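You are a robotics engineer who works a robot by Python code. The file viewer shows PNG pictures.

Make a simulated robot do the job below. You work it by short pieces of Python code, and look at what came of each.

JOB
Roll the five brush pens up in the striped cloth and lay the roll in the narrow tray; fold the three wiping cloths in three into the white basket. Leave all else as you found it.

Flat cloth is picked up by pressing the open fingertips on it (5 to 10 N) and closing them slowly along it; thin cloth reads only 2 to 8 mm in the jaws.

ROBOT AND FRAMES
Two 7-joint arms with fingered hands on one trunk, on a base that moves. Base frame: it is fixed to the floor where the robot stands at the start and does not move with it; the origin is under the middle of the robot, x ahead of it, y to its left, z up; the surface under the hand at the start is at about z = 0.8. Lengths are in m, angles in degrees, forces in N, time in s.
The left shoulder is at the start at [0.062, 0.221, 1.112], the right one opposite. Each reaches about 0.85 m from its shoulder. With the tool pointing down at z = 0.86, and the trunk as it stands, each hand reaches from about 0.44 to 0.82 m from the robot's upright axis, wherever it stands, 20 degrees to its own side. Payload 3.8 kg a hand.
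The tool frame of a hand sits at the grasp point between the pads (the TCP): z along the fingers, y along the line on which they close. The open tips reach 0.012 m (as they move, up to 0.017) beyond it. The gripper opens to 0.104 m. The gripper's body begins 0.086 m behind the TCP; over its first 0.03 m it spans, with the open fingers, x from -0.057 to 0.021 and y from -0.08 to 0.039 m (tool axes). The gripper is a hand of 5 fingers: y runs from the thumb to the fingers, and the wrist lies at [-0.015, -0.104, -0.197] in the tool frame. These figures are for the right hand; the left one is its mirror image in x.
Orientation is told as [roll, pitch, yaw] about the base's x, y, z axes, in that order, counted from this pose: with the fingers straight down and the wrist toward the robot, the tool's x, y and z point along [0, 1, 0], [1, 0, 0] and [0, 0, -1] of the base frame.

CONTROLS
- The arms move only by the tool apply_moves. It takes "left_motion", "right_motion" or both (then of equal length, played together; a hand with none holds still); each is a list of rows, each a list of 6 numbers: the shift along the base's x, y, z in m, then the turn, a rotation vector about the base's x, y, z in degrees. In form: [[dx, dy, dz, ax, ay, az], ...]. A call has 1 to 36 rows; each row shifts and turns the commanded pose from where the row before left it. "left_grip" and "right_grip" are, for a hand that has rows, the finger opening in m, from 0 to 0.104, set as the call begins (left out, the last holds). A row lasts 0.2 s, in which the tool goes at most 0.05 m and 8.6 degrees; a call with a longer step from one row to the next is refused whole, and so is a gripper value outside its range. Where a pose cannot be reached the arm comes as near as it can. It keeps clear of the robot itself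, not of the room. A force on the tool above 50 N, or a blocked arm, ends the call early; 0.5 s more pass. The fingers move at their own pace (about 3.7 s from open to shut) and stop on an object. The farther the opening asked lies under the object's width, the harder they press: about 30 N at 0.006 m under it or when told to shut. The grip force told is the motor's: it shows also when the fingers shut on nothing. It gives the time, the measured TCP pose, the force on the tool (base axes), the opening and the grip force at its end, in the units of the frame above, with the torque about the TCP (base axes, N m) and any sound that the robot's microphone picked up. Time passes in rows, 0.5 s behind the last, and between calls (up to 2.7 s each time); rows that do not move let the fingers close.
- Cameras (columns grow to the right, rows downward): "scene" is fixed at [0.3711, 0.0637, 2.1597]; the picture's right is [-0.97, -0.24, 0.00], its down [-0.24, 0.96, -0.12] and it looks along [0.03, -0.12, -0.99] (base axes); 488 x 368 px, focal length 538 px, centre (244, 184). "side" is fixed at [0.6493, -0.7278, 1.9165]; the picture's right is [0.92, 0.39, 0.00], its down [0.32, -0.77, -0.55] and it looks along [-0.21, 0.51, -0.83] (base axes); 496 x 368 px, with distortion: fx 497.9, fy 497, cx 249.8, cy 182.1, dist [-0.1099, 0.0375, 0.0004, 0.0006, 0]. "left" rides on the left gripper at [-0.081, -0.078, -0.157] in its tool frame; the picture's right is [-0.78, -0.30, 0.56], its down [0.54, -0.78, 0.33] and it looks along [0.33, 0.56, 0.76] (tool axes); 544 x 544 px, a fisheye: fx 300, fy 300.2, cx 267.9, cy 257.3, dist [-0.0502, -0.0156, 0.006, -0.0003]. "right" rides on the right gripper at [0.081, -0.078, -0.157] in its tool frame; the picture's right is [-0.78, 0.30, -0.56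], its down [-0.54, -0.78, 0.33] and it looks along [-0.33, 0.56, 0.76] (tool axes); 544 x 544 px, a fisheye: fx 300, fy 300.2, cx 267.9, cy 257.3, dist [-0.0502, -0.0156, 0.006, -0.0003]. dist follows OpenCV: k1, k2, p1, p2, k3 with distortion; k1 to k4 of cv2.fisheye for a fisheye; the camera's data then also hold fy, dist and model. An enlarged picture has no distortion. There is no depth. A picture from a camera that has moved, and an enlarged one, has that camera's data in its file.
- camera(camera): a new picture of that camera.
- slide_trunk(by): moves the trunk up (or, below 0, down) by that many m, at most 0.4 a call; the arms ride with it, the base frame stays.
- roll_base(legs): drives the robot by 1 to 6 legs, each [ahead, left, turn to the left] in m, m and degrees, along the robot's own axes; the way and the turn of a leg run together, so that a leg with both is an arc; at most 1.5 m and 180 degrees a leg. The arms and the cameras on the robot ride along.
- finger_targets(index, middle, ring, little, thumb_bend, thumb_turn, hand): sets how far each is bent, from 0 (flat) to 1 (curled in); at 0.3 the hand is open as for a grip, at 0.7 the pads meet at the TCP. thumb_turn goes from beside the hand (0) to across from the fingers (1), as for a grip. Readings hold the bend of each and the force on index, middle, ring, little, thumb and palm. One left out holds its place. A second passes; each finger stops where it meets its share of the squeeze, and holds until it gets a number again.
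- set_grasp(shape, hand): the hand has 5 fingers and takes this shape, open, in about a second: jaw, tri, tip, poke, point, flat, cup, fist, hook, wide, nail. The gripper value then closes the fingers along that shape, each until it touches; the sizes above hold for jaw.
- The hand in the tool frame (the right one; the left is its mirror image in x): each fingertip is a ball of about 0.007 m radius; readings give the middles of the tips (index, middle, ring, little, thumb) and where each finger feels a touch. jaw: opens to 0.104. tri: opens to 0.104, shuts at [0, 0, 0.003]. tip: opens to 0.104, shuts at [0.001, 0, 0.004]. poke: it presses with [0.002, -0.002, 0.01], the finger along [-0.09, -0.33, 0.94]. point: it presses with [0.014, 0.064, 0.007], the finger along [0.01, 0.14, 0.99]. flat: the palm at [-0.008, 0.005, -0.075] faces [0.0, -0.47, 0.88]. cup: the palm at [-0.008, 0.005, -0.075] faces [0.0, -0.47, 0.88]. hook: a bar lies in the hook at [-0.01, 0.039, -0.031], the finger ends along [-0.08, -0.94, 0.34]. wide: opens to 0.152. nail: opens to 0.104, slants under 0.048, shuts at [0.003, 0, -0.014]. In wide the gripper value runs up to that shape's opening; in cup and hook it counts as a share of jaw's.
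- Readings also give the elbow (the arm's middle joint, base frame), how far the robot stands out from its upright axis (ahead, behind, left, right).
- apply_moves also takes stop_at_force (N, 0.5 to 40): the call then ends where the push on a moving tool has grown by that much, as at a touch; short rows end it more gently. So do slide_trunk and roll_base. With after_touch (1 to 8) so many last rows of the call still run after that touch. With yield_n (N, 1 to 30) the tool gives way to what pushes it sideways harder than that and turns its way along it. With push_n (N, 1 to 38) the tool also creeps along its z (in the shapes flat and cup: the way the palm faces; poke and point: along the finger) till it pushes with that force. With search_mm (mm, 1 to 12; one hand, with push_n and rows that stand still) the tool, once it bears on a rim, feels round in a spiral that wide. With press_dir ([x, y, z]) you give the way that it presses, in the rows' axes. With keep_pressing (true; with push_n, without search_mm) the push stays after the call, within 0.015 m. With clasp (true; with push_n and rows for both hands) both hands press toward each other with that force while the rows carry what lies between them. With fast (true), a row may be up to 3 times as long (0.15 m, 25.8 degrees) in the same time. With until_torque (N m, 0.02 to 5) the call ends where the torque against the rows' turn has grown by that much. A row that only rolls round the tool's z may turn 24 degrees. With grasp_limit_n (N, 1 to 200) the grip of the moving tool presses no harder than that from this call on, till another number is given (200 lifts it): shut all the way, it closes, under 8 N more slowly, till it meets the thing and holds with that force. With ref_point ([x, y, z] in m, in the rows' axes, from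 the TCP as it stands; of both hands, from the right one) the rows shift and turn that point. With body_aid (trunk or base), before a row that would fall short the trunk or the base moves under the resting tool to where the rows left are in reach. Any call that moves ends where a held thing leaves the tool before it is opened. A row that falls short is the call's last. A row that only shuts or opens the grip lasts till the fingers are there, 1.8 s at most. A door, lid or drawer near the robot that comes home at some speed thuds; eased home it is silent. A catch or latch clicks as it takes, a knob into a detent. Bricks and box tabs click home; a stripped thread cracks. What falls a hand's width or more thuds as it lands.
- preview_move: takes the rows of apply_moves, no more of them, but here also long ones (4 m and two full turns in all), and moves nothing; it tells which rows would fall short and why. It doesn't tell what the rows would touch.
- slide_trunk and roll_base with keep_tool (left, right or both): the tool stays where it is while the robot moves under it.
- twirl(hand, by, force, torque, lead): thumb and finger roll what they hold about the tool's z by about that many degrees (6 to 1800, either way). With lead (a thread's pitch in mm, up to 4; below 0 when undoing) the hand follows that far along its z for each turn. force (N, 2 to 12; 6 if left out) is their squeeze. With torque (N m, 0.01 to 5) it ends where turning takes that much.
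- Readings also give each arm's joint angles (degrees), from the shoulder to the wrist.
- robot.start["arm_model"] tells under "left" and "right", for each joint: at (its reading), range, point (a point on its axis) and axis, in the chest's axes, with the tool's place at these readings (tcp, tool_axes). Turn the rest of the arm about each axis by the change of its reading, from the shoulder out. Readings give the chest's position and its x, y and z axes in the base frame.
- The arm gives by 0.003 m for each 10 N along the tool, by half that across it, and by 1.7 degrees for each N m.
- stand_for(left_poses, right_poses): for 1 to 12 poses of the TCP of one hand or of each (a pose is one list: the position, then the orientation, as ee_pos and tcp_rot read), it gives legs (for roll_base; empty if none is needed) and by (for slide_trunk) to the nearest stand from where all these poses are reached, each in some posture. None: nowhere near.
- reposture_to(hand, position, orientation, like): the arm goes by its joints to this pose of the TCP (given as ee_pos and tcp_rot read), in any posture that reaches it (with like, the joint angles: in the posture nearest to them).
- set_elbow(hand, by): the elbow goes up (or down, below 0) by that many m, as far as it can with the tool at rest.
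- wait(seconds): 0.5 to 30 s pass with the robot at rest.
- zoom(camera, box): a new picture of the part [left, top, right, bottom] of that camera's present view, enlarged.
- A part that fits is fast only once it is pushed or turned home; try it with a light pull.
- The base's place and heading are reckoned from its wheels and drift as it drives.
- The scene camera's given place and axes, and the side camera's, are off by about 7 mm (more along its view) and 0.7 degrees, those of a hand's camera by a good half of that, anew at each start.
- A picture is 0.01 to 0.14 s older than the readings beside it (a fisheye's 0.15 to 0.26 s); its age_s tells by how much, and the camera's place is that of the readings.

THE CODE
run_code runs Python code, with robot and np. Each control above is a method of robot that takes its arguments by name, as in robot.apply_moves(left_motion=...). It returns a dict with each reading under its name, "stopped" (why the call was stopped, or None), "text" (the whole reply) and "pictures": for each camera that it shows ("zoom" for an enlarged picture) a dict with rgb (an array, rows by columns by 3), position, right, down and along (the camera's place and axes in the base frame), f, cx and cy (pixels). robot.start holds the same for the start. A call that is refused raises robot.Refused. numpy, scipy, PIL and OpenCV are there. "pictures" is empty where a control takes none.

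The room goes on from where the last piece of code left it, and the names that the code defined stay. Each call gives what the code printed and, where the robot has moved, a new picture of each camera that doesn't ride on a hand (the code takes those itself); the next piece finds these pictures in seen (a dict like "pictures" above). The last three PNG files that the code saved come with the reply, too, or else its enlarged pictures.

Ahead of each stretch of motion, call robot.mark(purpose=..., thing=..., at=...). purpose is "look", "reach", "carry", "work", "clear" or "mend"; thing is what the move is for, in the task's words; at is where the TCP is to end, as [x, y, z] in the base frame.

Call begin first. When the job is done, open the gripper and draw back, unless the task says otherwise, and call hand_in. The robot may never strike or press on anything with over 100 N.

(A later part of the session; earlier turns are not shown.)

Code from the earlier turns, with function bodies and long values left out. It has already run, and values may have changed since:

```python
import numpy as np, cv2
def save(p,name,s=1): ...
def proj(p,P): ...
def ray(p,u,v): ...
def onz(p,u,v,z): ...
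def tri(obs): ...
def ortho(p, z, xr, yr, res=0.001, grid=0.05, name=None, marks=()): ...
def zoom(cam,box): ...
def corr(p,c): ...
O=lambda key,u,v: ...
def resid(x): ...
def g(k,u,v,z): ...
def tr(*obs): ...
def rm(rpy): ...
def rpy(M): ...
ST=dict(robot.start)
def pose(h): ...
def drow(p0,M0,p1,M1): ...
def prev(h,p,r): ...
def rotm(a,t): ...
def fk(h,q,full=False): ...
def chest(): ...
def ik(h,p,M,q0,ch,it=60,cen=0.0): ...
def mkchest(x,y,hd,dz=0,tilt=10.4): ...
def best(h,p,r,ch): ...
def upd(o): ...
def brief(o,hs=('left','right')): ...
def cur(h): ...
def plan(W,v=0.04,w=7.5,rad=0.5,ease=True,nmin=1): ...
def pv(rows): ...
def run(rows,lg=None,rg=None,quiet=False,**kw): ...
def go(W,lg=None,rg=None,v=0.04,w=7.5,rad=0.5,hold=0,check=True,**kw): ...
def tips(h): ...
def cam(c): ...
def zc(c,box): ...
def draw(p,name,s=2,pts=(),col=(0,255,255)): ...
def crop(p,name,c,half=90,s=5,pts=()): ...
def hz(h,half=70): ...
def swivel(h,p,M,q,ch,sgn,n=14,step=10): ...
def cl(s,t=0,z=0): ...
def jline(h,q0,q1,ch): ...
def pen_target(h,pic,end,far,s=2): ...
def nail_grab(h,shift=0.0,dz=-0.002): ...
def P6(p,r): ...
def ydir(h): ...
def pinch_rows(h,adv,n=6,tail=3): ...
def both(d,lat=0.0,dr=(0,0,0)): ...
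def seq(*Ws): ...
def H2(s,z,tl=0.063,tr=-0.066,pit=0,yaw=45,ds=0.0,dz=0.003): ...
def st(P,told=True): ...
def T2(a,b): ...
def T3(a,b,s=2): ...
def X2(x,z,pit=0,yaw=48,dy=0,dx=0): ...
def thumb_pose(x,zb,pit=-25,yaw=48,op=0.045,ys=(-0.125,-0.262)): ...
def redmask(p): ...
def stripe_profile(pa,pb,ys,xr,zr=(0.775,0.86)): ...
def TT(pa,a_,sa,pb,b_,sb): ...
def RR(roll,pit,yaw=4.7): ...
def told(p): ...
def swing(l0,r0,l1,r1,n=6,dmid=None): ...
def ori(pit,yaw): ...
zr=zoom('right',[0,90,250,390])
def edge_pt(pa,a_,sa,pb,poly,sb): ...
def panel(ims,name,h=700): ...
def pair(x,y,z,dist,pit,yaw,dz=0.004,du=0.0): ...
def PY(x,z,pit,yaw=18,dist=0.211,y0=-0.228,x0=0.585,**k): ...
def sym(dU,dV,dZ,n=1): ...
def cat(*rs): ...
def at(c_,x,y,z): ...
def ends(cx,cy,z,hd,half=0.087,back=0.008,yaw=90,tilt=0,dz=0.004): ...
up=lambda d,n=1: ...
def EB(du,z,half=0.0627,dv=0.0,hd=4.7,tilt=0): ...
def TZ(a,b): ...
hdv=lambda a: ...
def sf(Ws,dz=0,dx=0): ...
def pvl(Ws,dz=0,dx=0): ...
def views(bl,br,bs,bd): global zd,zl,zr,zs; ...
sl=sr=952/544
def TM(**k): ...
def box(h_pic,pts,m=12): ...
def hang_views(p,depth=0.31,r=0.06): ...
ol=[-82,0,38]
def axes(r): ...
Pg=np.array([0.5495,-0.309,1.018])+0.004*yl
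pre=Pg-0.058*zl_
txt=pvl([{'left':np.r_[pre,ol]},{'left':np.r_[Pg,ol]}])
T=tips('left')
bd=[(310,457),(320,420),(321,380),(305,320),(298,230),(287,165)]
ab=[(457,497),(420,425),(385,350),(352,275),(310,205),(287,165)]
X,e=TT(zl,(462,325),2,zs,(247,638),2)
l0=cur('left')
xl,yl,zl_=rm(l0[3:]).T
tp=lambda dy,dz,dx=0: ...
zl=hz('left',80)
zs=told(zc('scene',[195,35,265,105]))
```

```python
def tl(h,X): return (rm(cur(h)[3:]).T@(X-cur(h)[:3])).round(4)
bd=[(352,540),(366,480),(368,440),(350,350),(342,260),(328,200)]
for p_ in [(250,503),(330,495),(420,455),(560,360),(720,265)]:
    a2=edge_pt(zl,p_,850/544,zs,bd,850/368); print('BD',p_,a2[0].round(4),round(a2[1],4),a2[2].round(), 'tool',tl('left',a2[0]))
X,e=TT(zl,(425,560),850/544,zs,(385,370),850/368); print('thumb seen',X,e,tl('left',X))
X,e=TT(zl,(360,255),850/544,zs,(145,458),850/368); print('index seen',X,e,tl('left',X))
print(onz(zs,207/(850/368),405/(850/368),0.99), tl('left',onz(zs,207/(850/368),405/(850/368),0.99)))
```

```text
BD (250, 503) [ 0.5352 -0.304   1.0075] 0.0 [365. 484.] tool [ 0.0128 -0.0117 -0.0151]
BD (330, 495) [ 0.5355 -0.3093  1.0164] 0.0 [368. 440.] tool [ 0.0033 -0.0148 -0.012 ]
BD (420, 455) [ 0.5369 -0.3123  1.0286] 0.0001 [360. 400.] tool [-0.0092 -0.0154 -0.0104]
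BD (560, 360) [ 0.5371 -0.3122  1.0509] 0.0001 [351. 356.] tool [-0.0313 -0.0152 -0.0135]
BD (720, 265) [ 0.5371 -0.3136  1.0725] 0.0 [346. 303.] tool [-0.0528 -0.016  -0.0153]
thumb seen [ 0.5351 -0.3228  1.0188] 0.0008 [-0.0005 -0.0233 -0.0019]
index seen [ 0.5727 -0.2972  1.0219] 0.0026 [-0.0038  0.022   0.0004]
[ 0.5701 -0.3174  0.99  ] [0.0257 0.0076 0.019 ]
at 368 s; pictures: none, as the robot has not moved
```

```python
rows=[list(zl_*0.005-yl*0.001)+[0,0,0],list(zl_*0.003-yl*0.002)+[0,0,0]]+[[0]*6]*4
o=run({'left':rows},lg=0.0,grasp_limit_n=15)
zl=hz('left',80); zs=told(zc('scene',[195,35,265,105]))
panel([zl['rgb'],zs['rgb']],'a.png',850)
```

```text
t 371.1 stopped: None
  left p [0.5574, -0.3181, 1.0166] r [-82.1, -0.1, 37.8] F [0.0, -0.1, -1.1] gap 0.0 gf 0.1 ff [0.0, 0.1, 0.0, 0.0, 0.0, 0.0] q [29.5, 6.1, -52.5, 109.3, -32.2, -51.9, 133.5]
  | left joints allow a turn about the tool's z of: [310.0, -50.0]
at 371 s; pictures: scene, side, a.png
```

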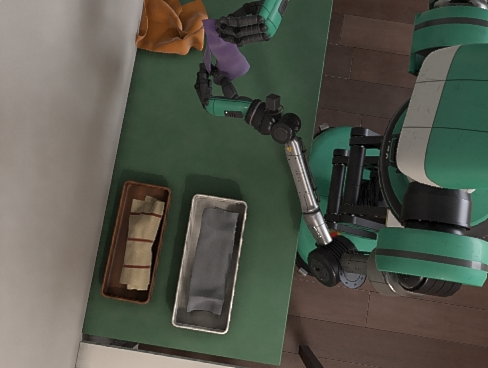

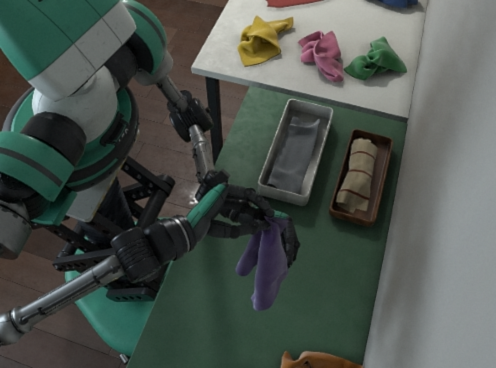

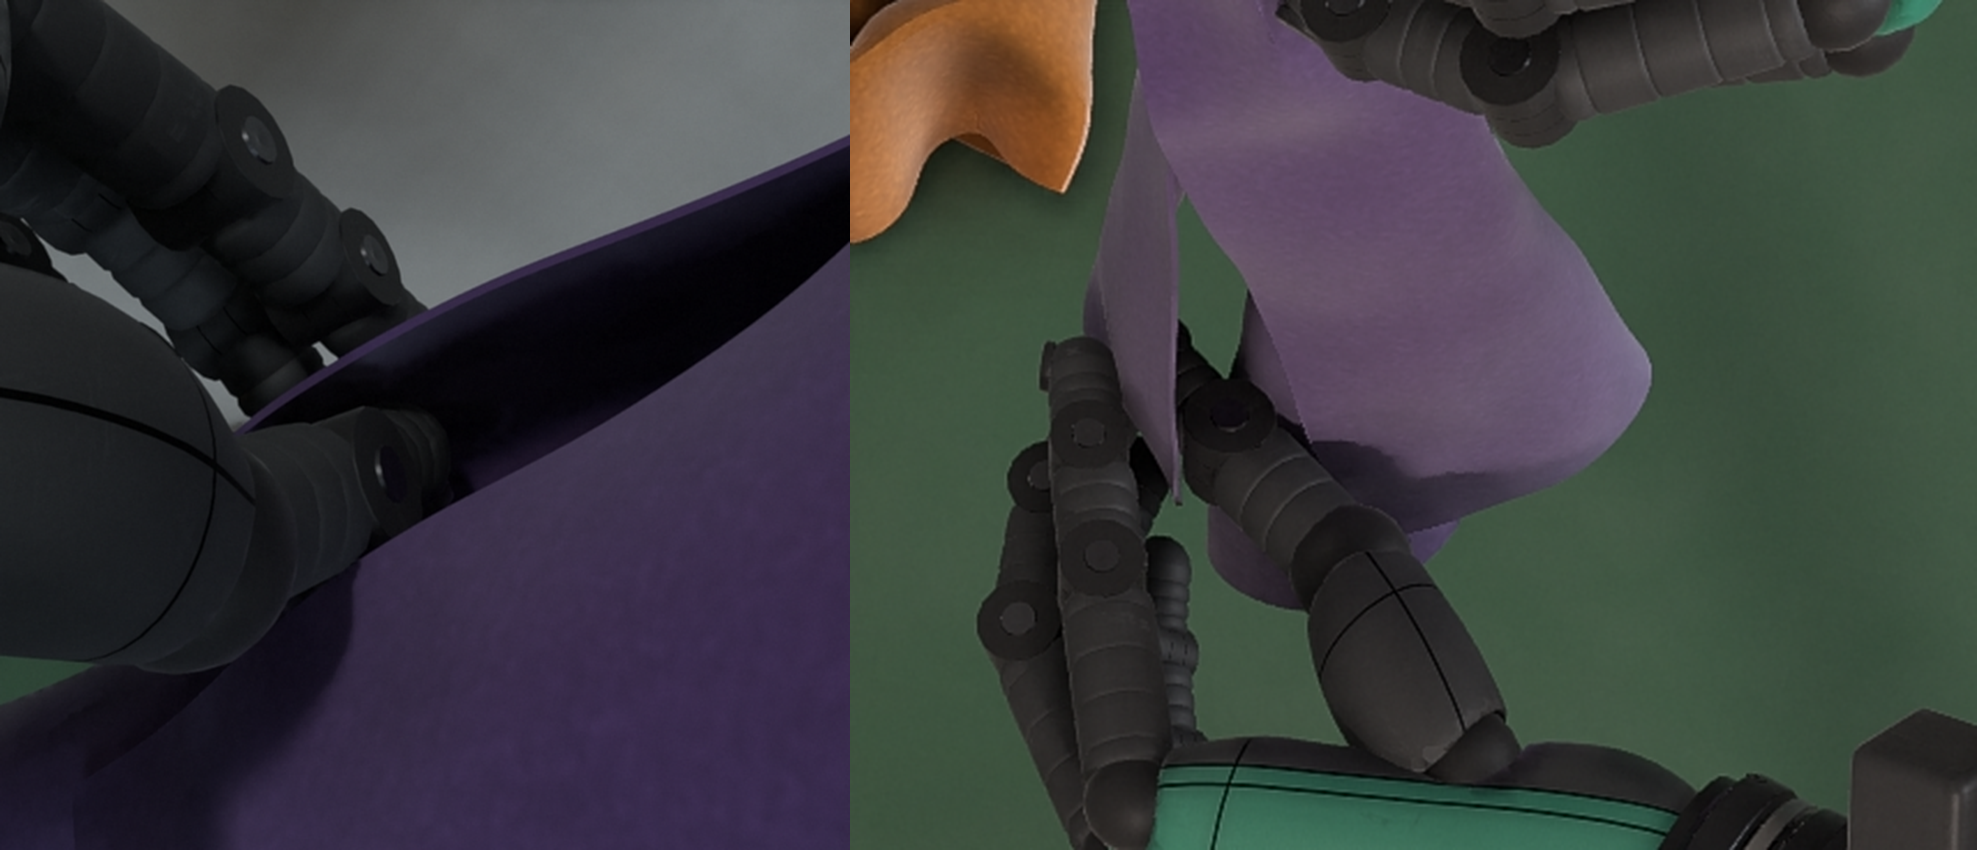

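```python
o=upd(robot.wait(seconds=0.5)); brief(o)
print(tips('left'), ST['left_bend'], ST['left_fingertips'])
zl=hz('left',50); zs=told(zc('scene',[195,45,235,85]))
panel([zl['rgb'],zs['rgb']],'a.png',850)
```

```text
t 373.2 stopped: None
  left p [0.5573, -0.3181, 1.0166] r [-82.1, -0.1, 37.8] F [0.1, -0.2, -1.1] gap 0.0 gf 14.9 ff [0.0, 0.0, 0.0, 0.0, 0.0, 0.1] q [29.5, 6.1, -52.5, 109.3, -32.2, -51.8, 133.5]
  right p [0.52, -0.3403, 1.1901] r [-74.8, -0.1, 109.9] F [-0.2, 0.5, -0.4] gap 0.0008 gf 15.1 ff [0.1, 0.0, 0.0, 0.0, 0.0, 0.1] q [82.2, 86.4, -58.0, 130.0, 119.2, -27.3, -98.9]
[[ 0.5636 -0.3195  1.0212]
 [ 0.56   -0.3193  1.005 ]
 [ 0.5544 -0.3153  0.9882]
 [ 0.5478 -0.3023  0.9773]
 [ 0.5557 -0.3231  1.0146]] [0.69, 0.71, 0.72, 0.72, 0.7, 1.0] [[-0.0052, 0.0041, 0.0043], [0.0111, 0.0014, 0.0042], [0.0287, -0.0006, 0.0], [0.0414, 0.0021, -0.0127], [0.0016, -0.0043, 0.0032]]
at 373 s; pictures: scene, side, a.png
```

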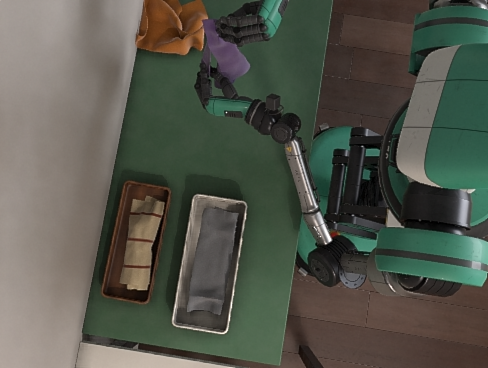

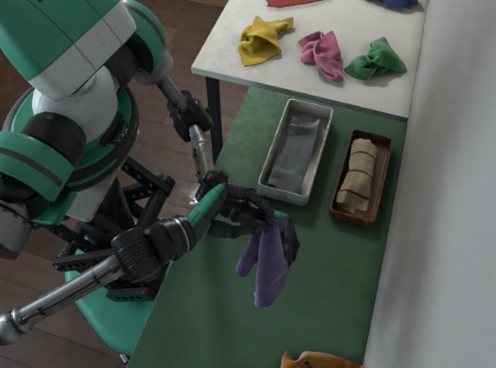

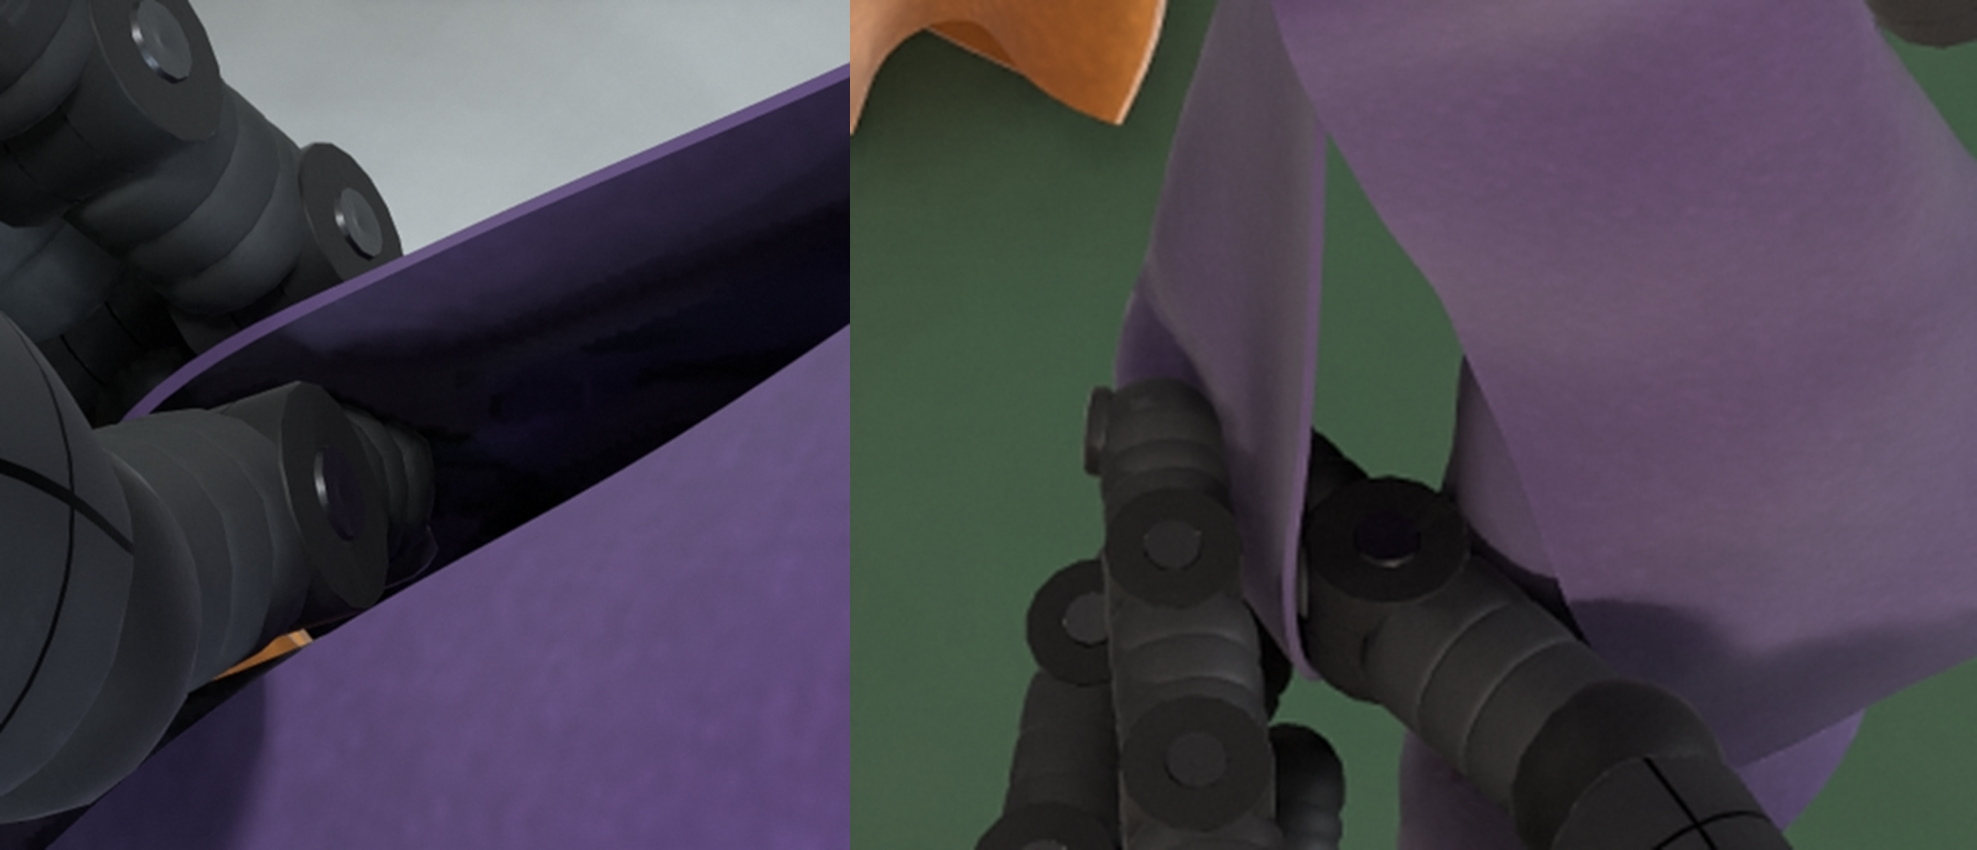

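```python
l0,r0=cur('left'),cur('right')
l1=np.r_[0.56,-0.235,1.14,-25,-5,18]; r1=np.r_[0.505,-0.385,1.13,-25,0,55]
W=swing(l0,r0,l1,r1,n=6,dmid=0.008)
robot.mark(purpose='work',thing='purple wiping cloth',at=list(l1[:3]))
o=go(W,v=0.03,w=7.5,rad=0.5)
L1=cam('left');R1=cam('right')
panel([L1['rgb'],R1['rgb']],'a.png',900); print(ST['left_elbow'])
```

```text
preview 12 rows: every row is in reach
t 376.0 stopped: None
  left p [0.56, -0.2345, 1.1395] r [-24.8, -5.2, 18.0] F [0.1, -0.1, -1.3] gap 0.0 gf 14.8 ff [0.0, 0.0, 0.0, 0.0, 0.0, 0.1] q [80.4, 12.7, -50.2, 102.7, 35.3, -100.4, 81.9]
  right p [0.5053, -0.3846, 1.1301] r [-25.0, -0.1, 55.1] F [0.1, 0.2, -0.1] gap 0.0004 gf 15.2 ff [0.1, 0.0, 0.0, 0.0, 0.0, 0.0] q [96.5, 68.6, -62.0, 125.1, 80.5, -77.2, -1.3]
  | left joints allow a turn about the tool's z of: [180.0, -120.0] / right joints allow a turn about the tool's z of: [130.0, -180.0]
[0.3238, 0.0681, 1.1059]
at 376 s; pictures: scene, side, a.png
```

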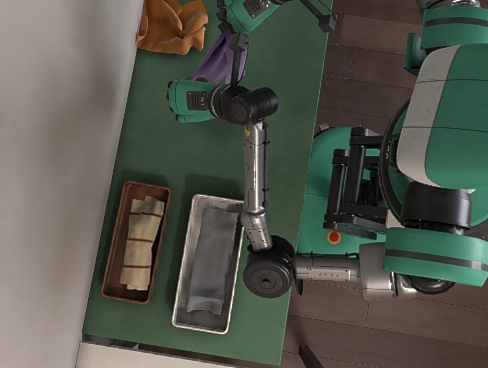

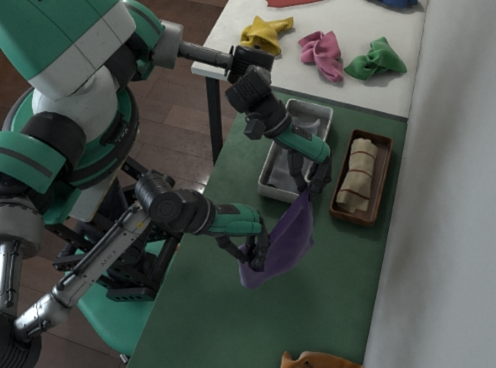

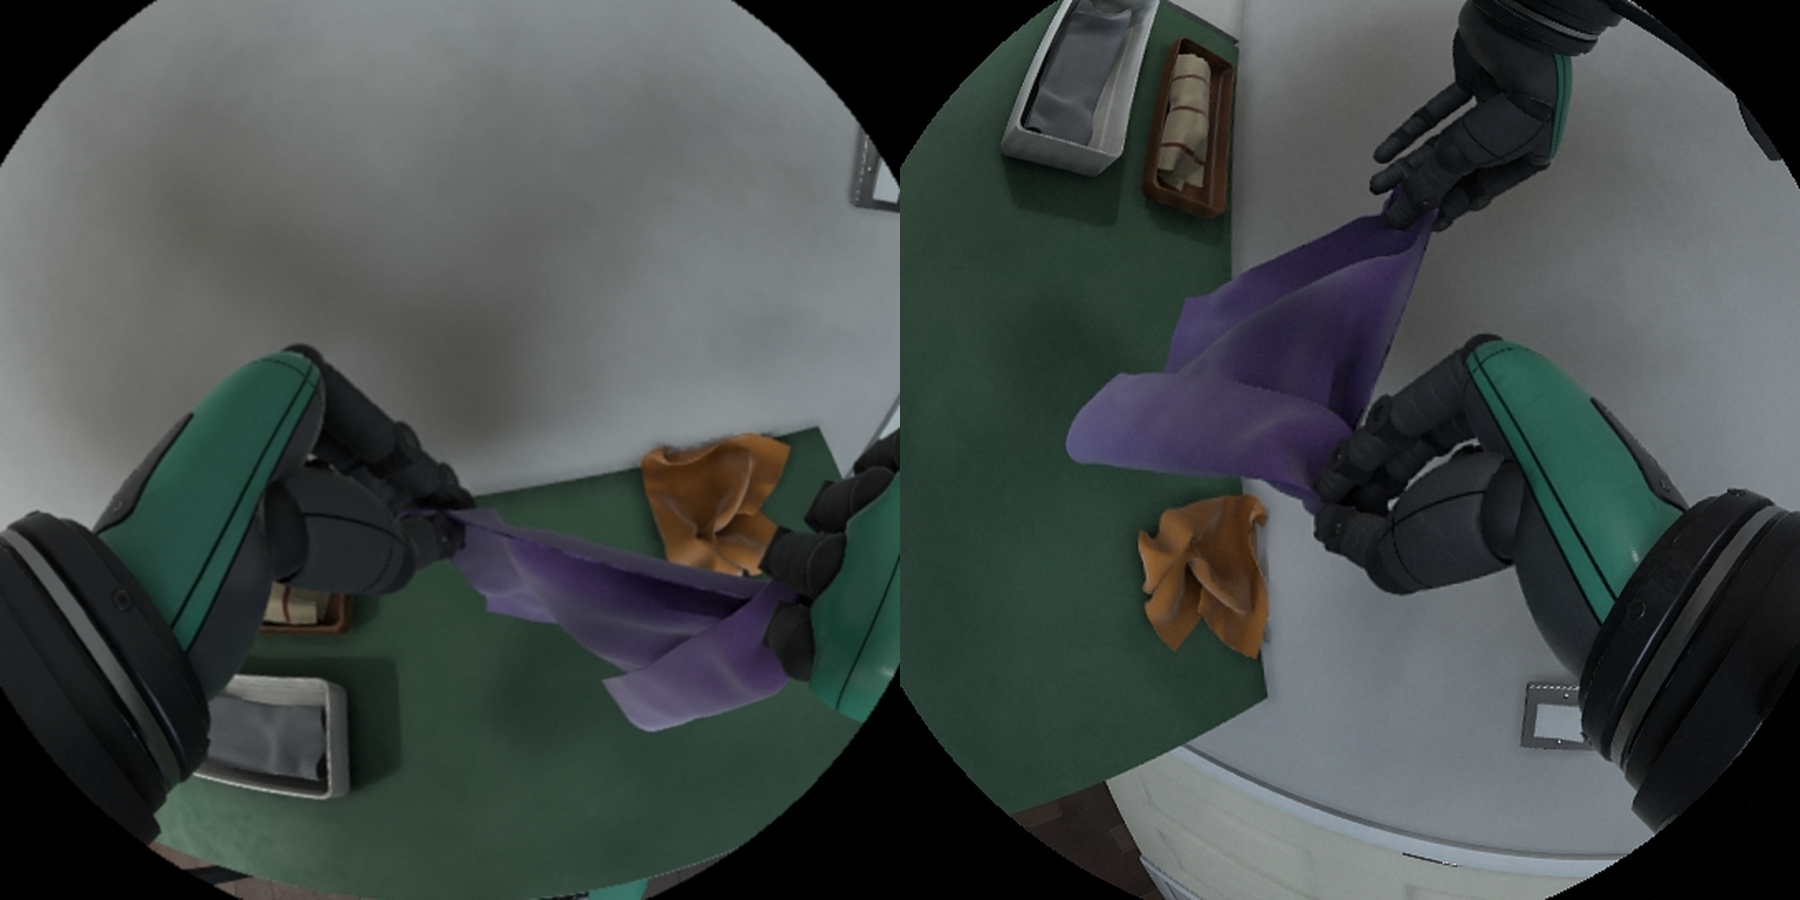

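```python
robot.mark(purpose='clear',thing='purple wiping cloth',at=[0.49,-0.40,1.13])
r0=cur('right'); l0=cur('left'); zr_=rm(r0[3:])[:,2]
W={'left':[np.r_[0.563,-0.228,1.15,-12,-7,15]],'right':[np.r_[r0[:3]+[-0.008,-0.002,-0.004],-15,0,52]]}
rows,_=plan(W,0.01,3.5,nmin=4,ease=False)
o=run(rows,rg=0.045)
robot.mark(purpose='reach',thing='purple wiping cloth',at=[0.50,-0.37,0.99])
W={'left':[np.r_[0.567,-0.215,1.165,10,-10,12],np.r_[0.57,-0.21,1.17,22,-10,10]],
   'right':[np.r_[0.48,-0.43,1.12,25,0,25],np.r_[0.50,-0.37,0.99,68,0,-10]]}
o=go(W,v=0.035,w=8,hold=3)
L1=cam('left');R1=cam('right')
panel([L1['rgb'],R1['rgb']],'c.png',900)
hang_views(cur('left')[:3])
```

```text
t 377.7 stopped: None
  left p [0.5635, -0.2287, 1.1509] r [-11.8, -7.3, 15.1] F [0.4, -0.4, -1.3] gap 0.0 gf 15.0 ff [0.0, 0.0, 0.0, 0.0, 0.0, 0.0] q [92.3, 11.6, -58.6, 95.2, 41.6, -103.8, 76.8]
  right p [0.4973, -0.3874, 1.1254] r [-15.0, -0.1, 51.9] F [0.1, 0.5, 0.2] gap 0.0445 gf 0.1 ff [0.0, 0.0, 0.0, 0.1, 0.0, 0.0] q [95.9, 69.2, -60.9, 121.6, 87.9, -78.2, 1.5]
  | left joints allow a turn about the tool's z of: [150.0, -90.0] / right joints allow a turn about the tool's z of: [120.0, -170.0]
preview 18 rows: every row is in reach
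t 382.4 stopped: None
  left p [0.5697, -0.2093, 1.17] r [21.8, -9.8, 10.2] F [0.4, -0.1, -1.2] gap 0.0 gf 14.5 ff [0.0, 0.0, 0.0, 0.1, 0.1, 0.0] q [119.6, 2.0, -88.3, 75.9, 60.0, -105.4, 64.4]
  right p [0.4998, -0.3701, 0.9909] r [67.9, 0.0, -9.8] F [0.1, 0.1, 0.0] gap 0.0445 gf 0.0 ff [0.1, 0.0, 0.1, 0.0, 0.0, 0.1] q [-9.7, 42.3, 12.8, 129.1, 73.8, -41.4, 50.4]
  | left joints allow a turn about the tool's z of: [110.0, -50.0] / right joints allow a turn about the tool's z of: [130.0, -200.0]
at 384 s; pictures: scene, side, c.png, a.png, b.png
```

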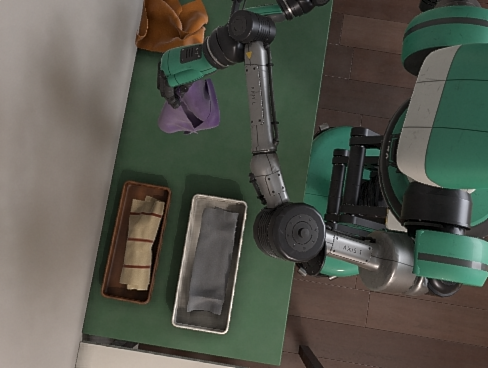

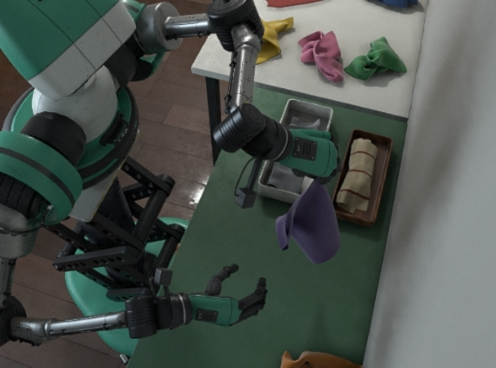

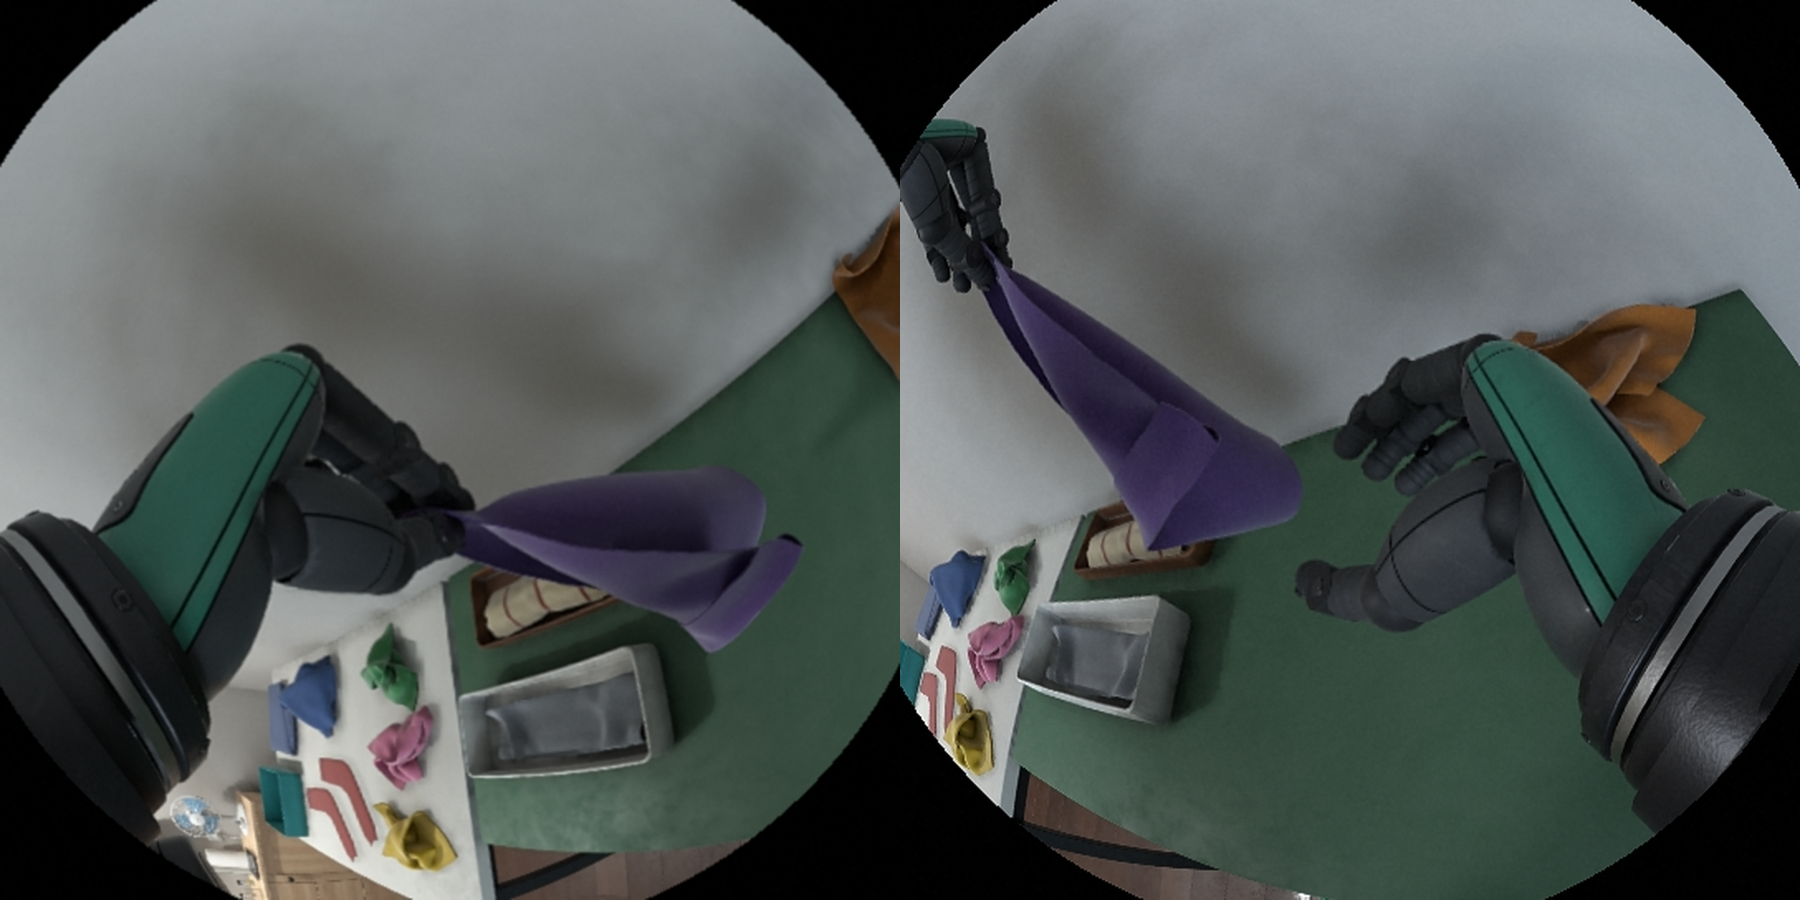

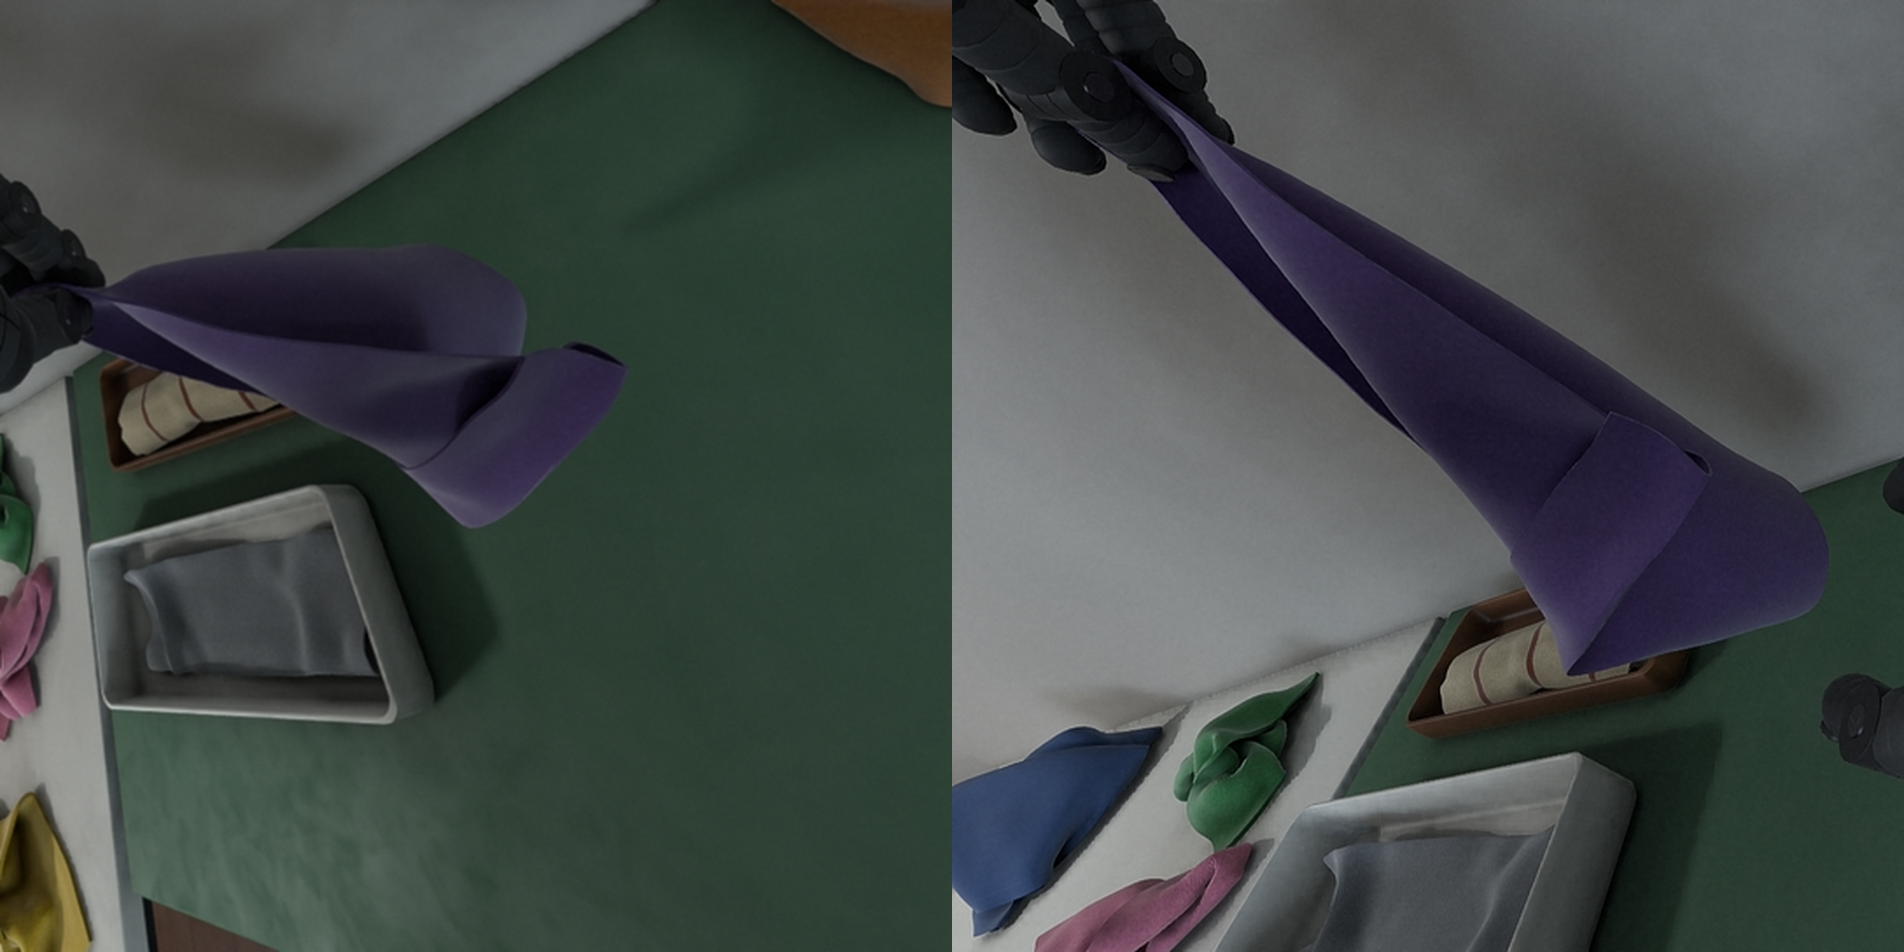

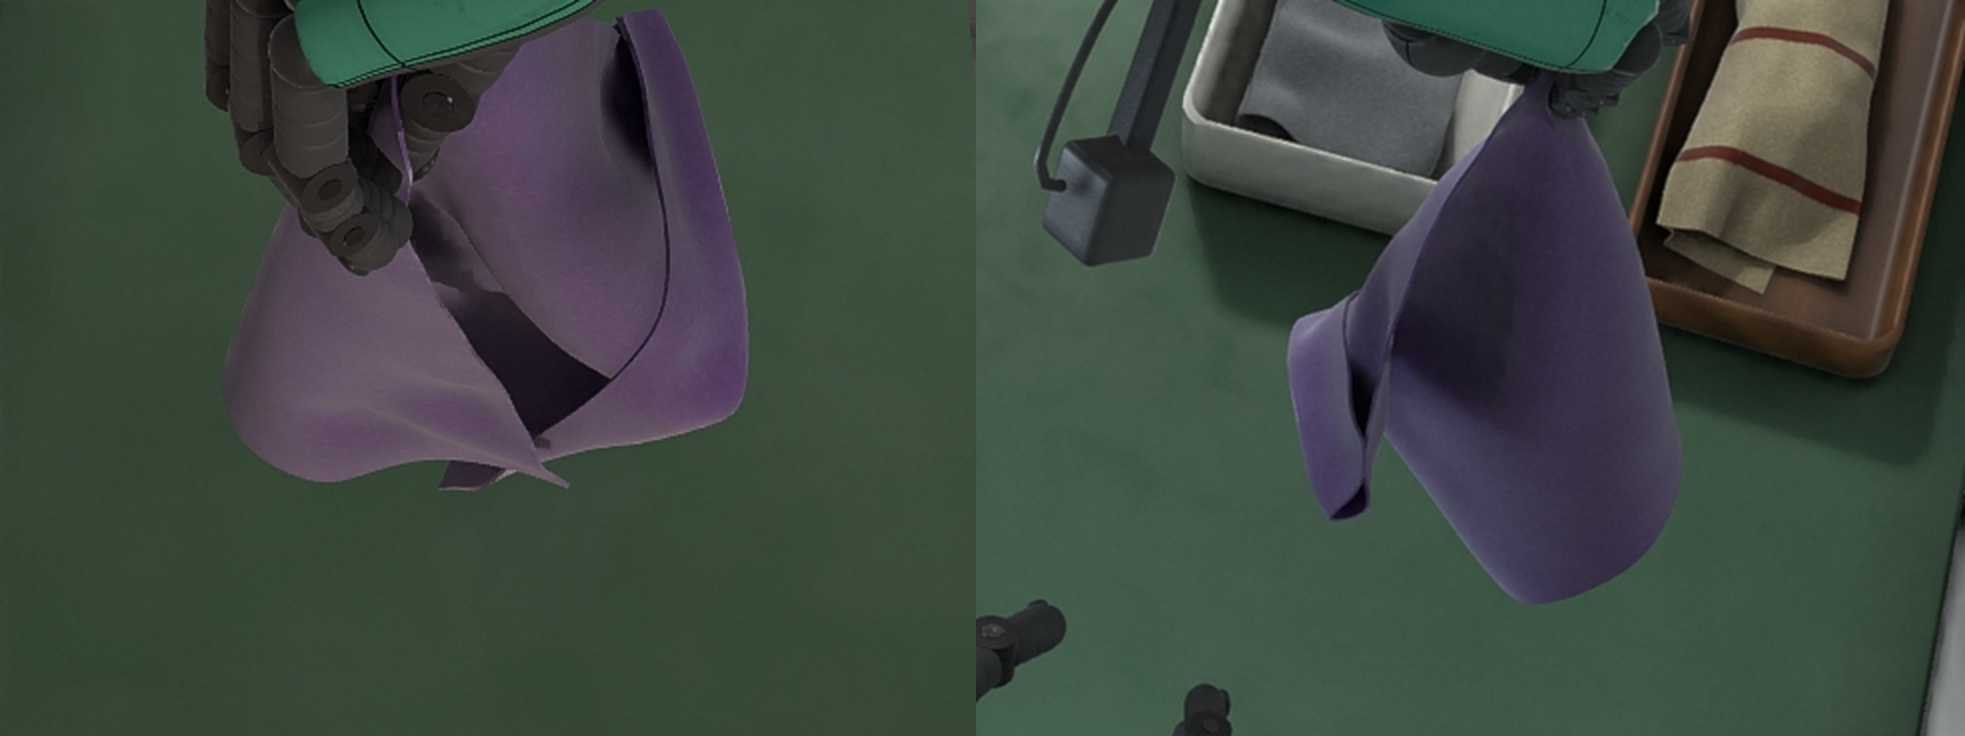

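```python
hang_views(cur('left')[:3])
print('B',TM(r=(658,412),l=(525,355)),TM(r=(658,412),s=(620,15)))
print('fold',TM(r=(757,472),l=(628,367)),TM(r=(757,472),d=(355,520)))
print('ridge bottom',TM(r=(618,675),l=(475,527)),TM(r=(618,675),s=(745,400)))
for p_ in [(400,255),(500,320),(600,385),(640,412)]:
    a2=edge_pt(zr,p_,sr,zl,[(130,303),(200,328),(300,343),(400,352),(520,357),(570,345)],sl); print('DB',p_,a2[0].round(4),round(a2[1],4),a2[2].round())
for p_ in [(630,455),(595,500)]:
    a2=edge_pt(zr,p_,sr,zl,[(525,355),(505,390),(465,420),(440,455),(410,468)],sl); print('hem top',p_,a2[0].round(4),round(a2[1],4),a2[2].round())
print('cone',edge_pt(zr,(875,560),sr,zl,[(440,245),(490,265),(525,310),(522,350)],sl))
```

```text
B (array([ 0.5487, -0.2818,  1.0392]), array([0.0056, 0.0056])) (array([ 0.5493, -0.2839,  1.0379]), array([0.004, 0.004]))
fold (array([ 0.5439, -0.2979,  1.0085]), array([0.006, 0.006])) (array([ 0.5442, -0.2982,  1.0114]), array([0.0062, 0.0062]))
ridge bottom (array([ 0.5025, -0.2118,  0.9709]), array([0.0057, 0.0057])) (array([ 0.5033, -0.2107,  0.9671]), array([0.0052, 0.0052]))
DB (400, 255) [ 0.5346 -0.2877  1.1132] 0.0 [446. 354.]
DB (500, 320) [ 0.5347 -0.2934  1.0897] 0.0 [516. 357.]
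DB (600, 385) [ 0.5401 -0.2932  1.0607] 0.0 [554. 349.]
DB (640, 412) [ 0.5427 -0.2926  1.0468] 0.0 [568. 345.]
hem top (630, 455) [ 0.5429 -0.2732  1.0341] 0.0001 [519. 366.]
hem top (595, 500) [ 0.534  -0.2555  1.0286] 0.0 [484. 406.]
cone (array([ 0.6302, -0.2206,  0.8577]), np.float64(0.0001), array([496.0345, 272.7586]))
at 385 s; pictures: a.png, b.png
```

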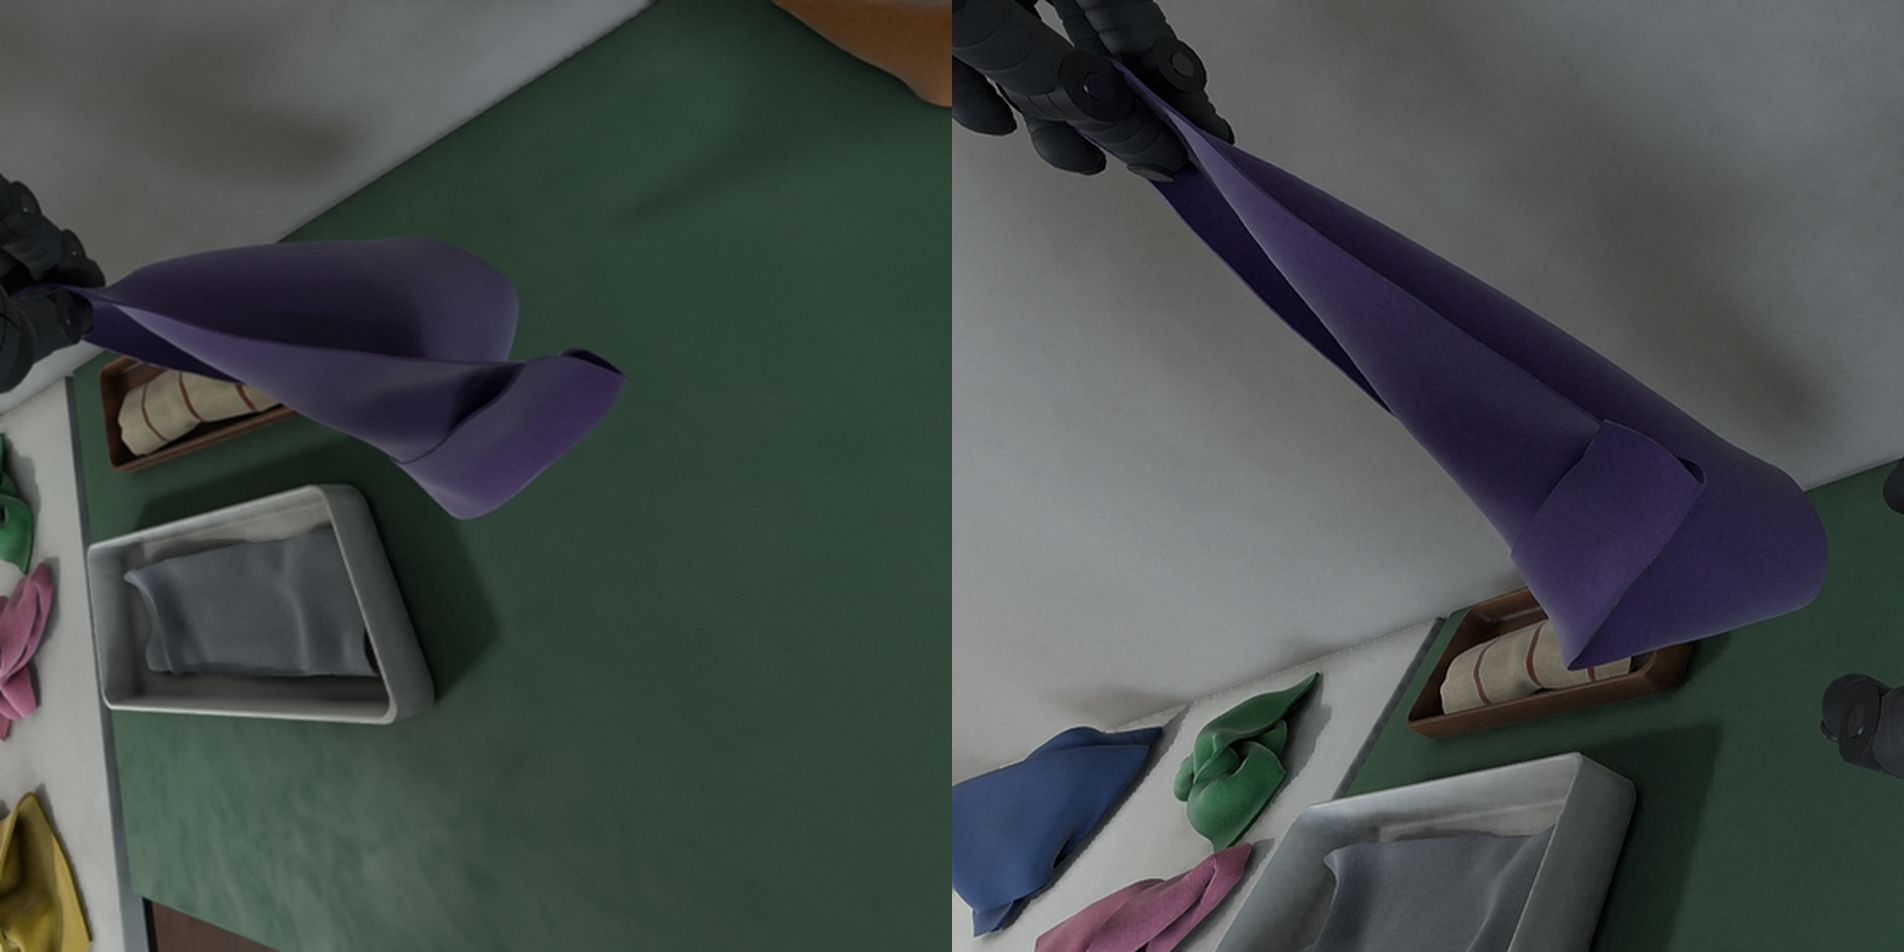

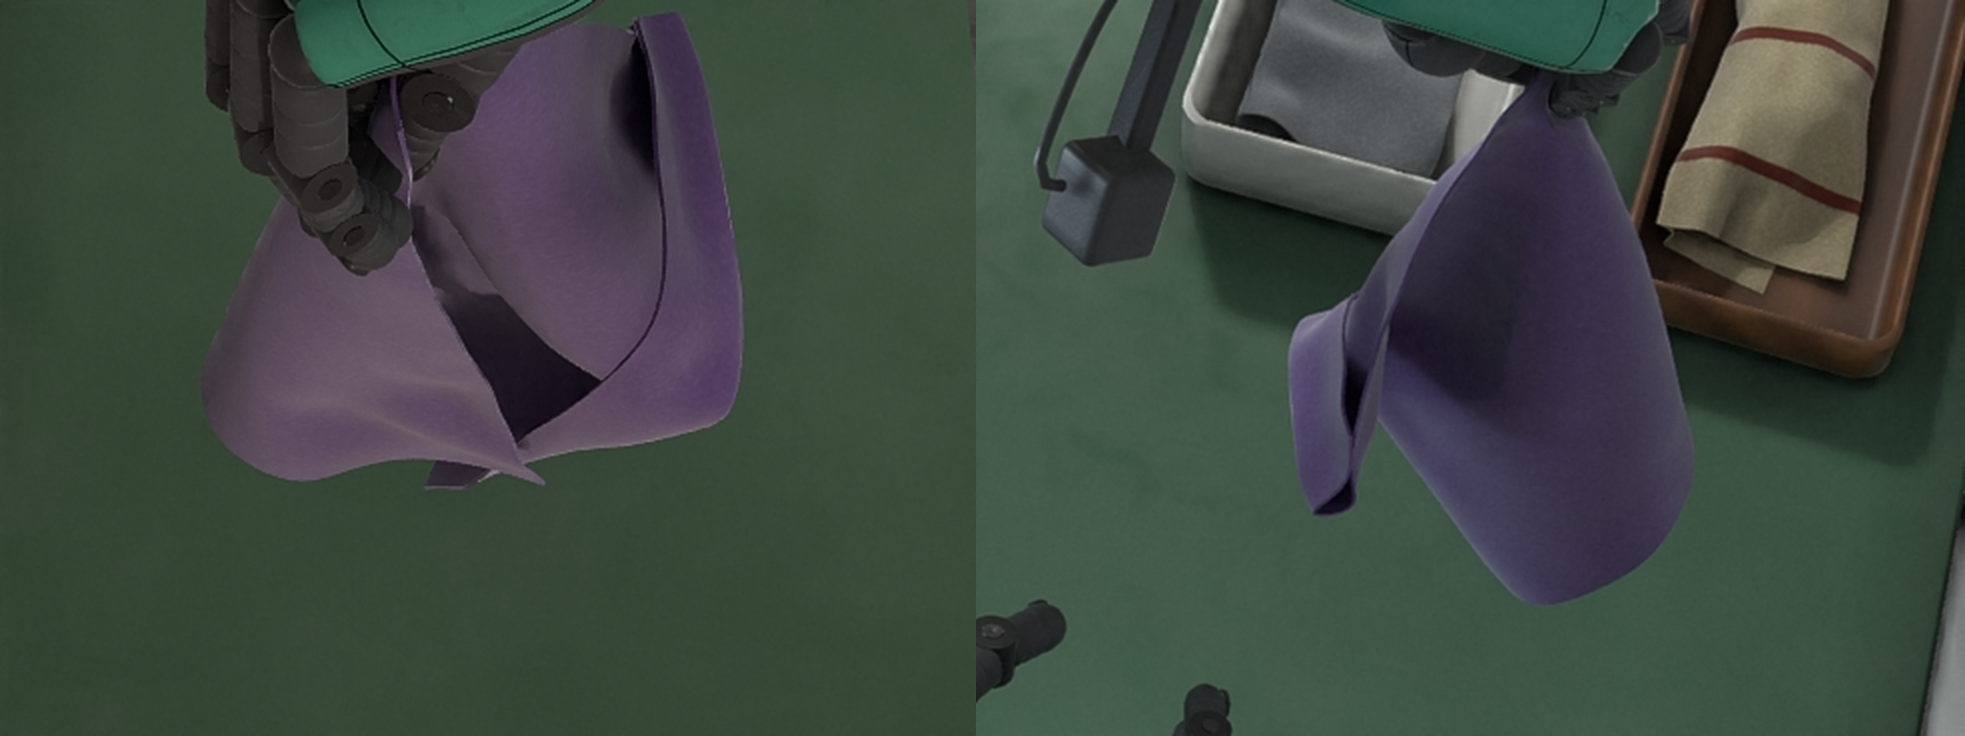

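```python
def frame(z,x):
    z=np.array(z,float); z/=np.linalg.norm(z); x=np.array(x,float); x-=z*(x@z); x/=np.linalg.norm(x)
    return np.column_stack([x,np.cross(z,x),z])
Rg=frame([-0.28,0.89,-0.36],[0.10,0.385,0.914]); org=rpy(Rg); print(org)
E0=np.array([0.549,-0.274,1.060])   # edge point 2 cm above the cuff
pre=E0-0.018*Rg[:,2]
robot.mark(purpose='reach',thing='purple wiping cloth',at=list(E0+0.02*Rg[:,2]))
o=go({'right':[np.r_[pre-0.035*Rg[:,2]+[0,0,-0.01],org],np.r_[pre,org]]},v=0.03,rg=0.04,hold=2)
zr=hz('right',100); zl=zoom('left',[380,260,520,400]); zs=told(zc('scene',[175,55,245,125]))
panel([zr['rgb'],zl['rgb']],'a.png',952); draw(zs,'b.png',2)
```

```text
[68.4563 11.3874 13.0068]
preview 8 rows: every row is in reach
t 386.4 stopped: None
  right p [0.5545, -0.2891, 1.0663] r [68.3, 11.4, 13.0] F [0.1, 0.2, 0.3] gap 0.0421 gf 0.1 ff [0.0, 0.0, 0.0, 0.0, 0.0, 0.0] q [39.3, 41.8, -15.9, 103.6, 91.2, -65.6, 50.1]
  | right joints allow a turn about the tool's z of: [130.0, -120.0]
at 387 s; pictures: scene, side, a.png, b.png
```

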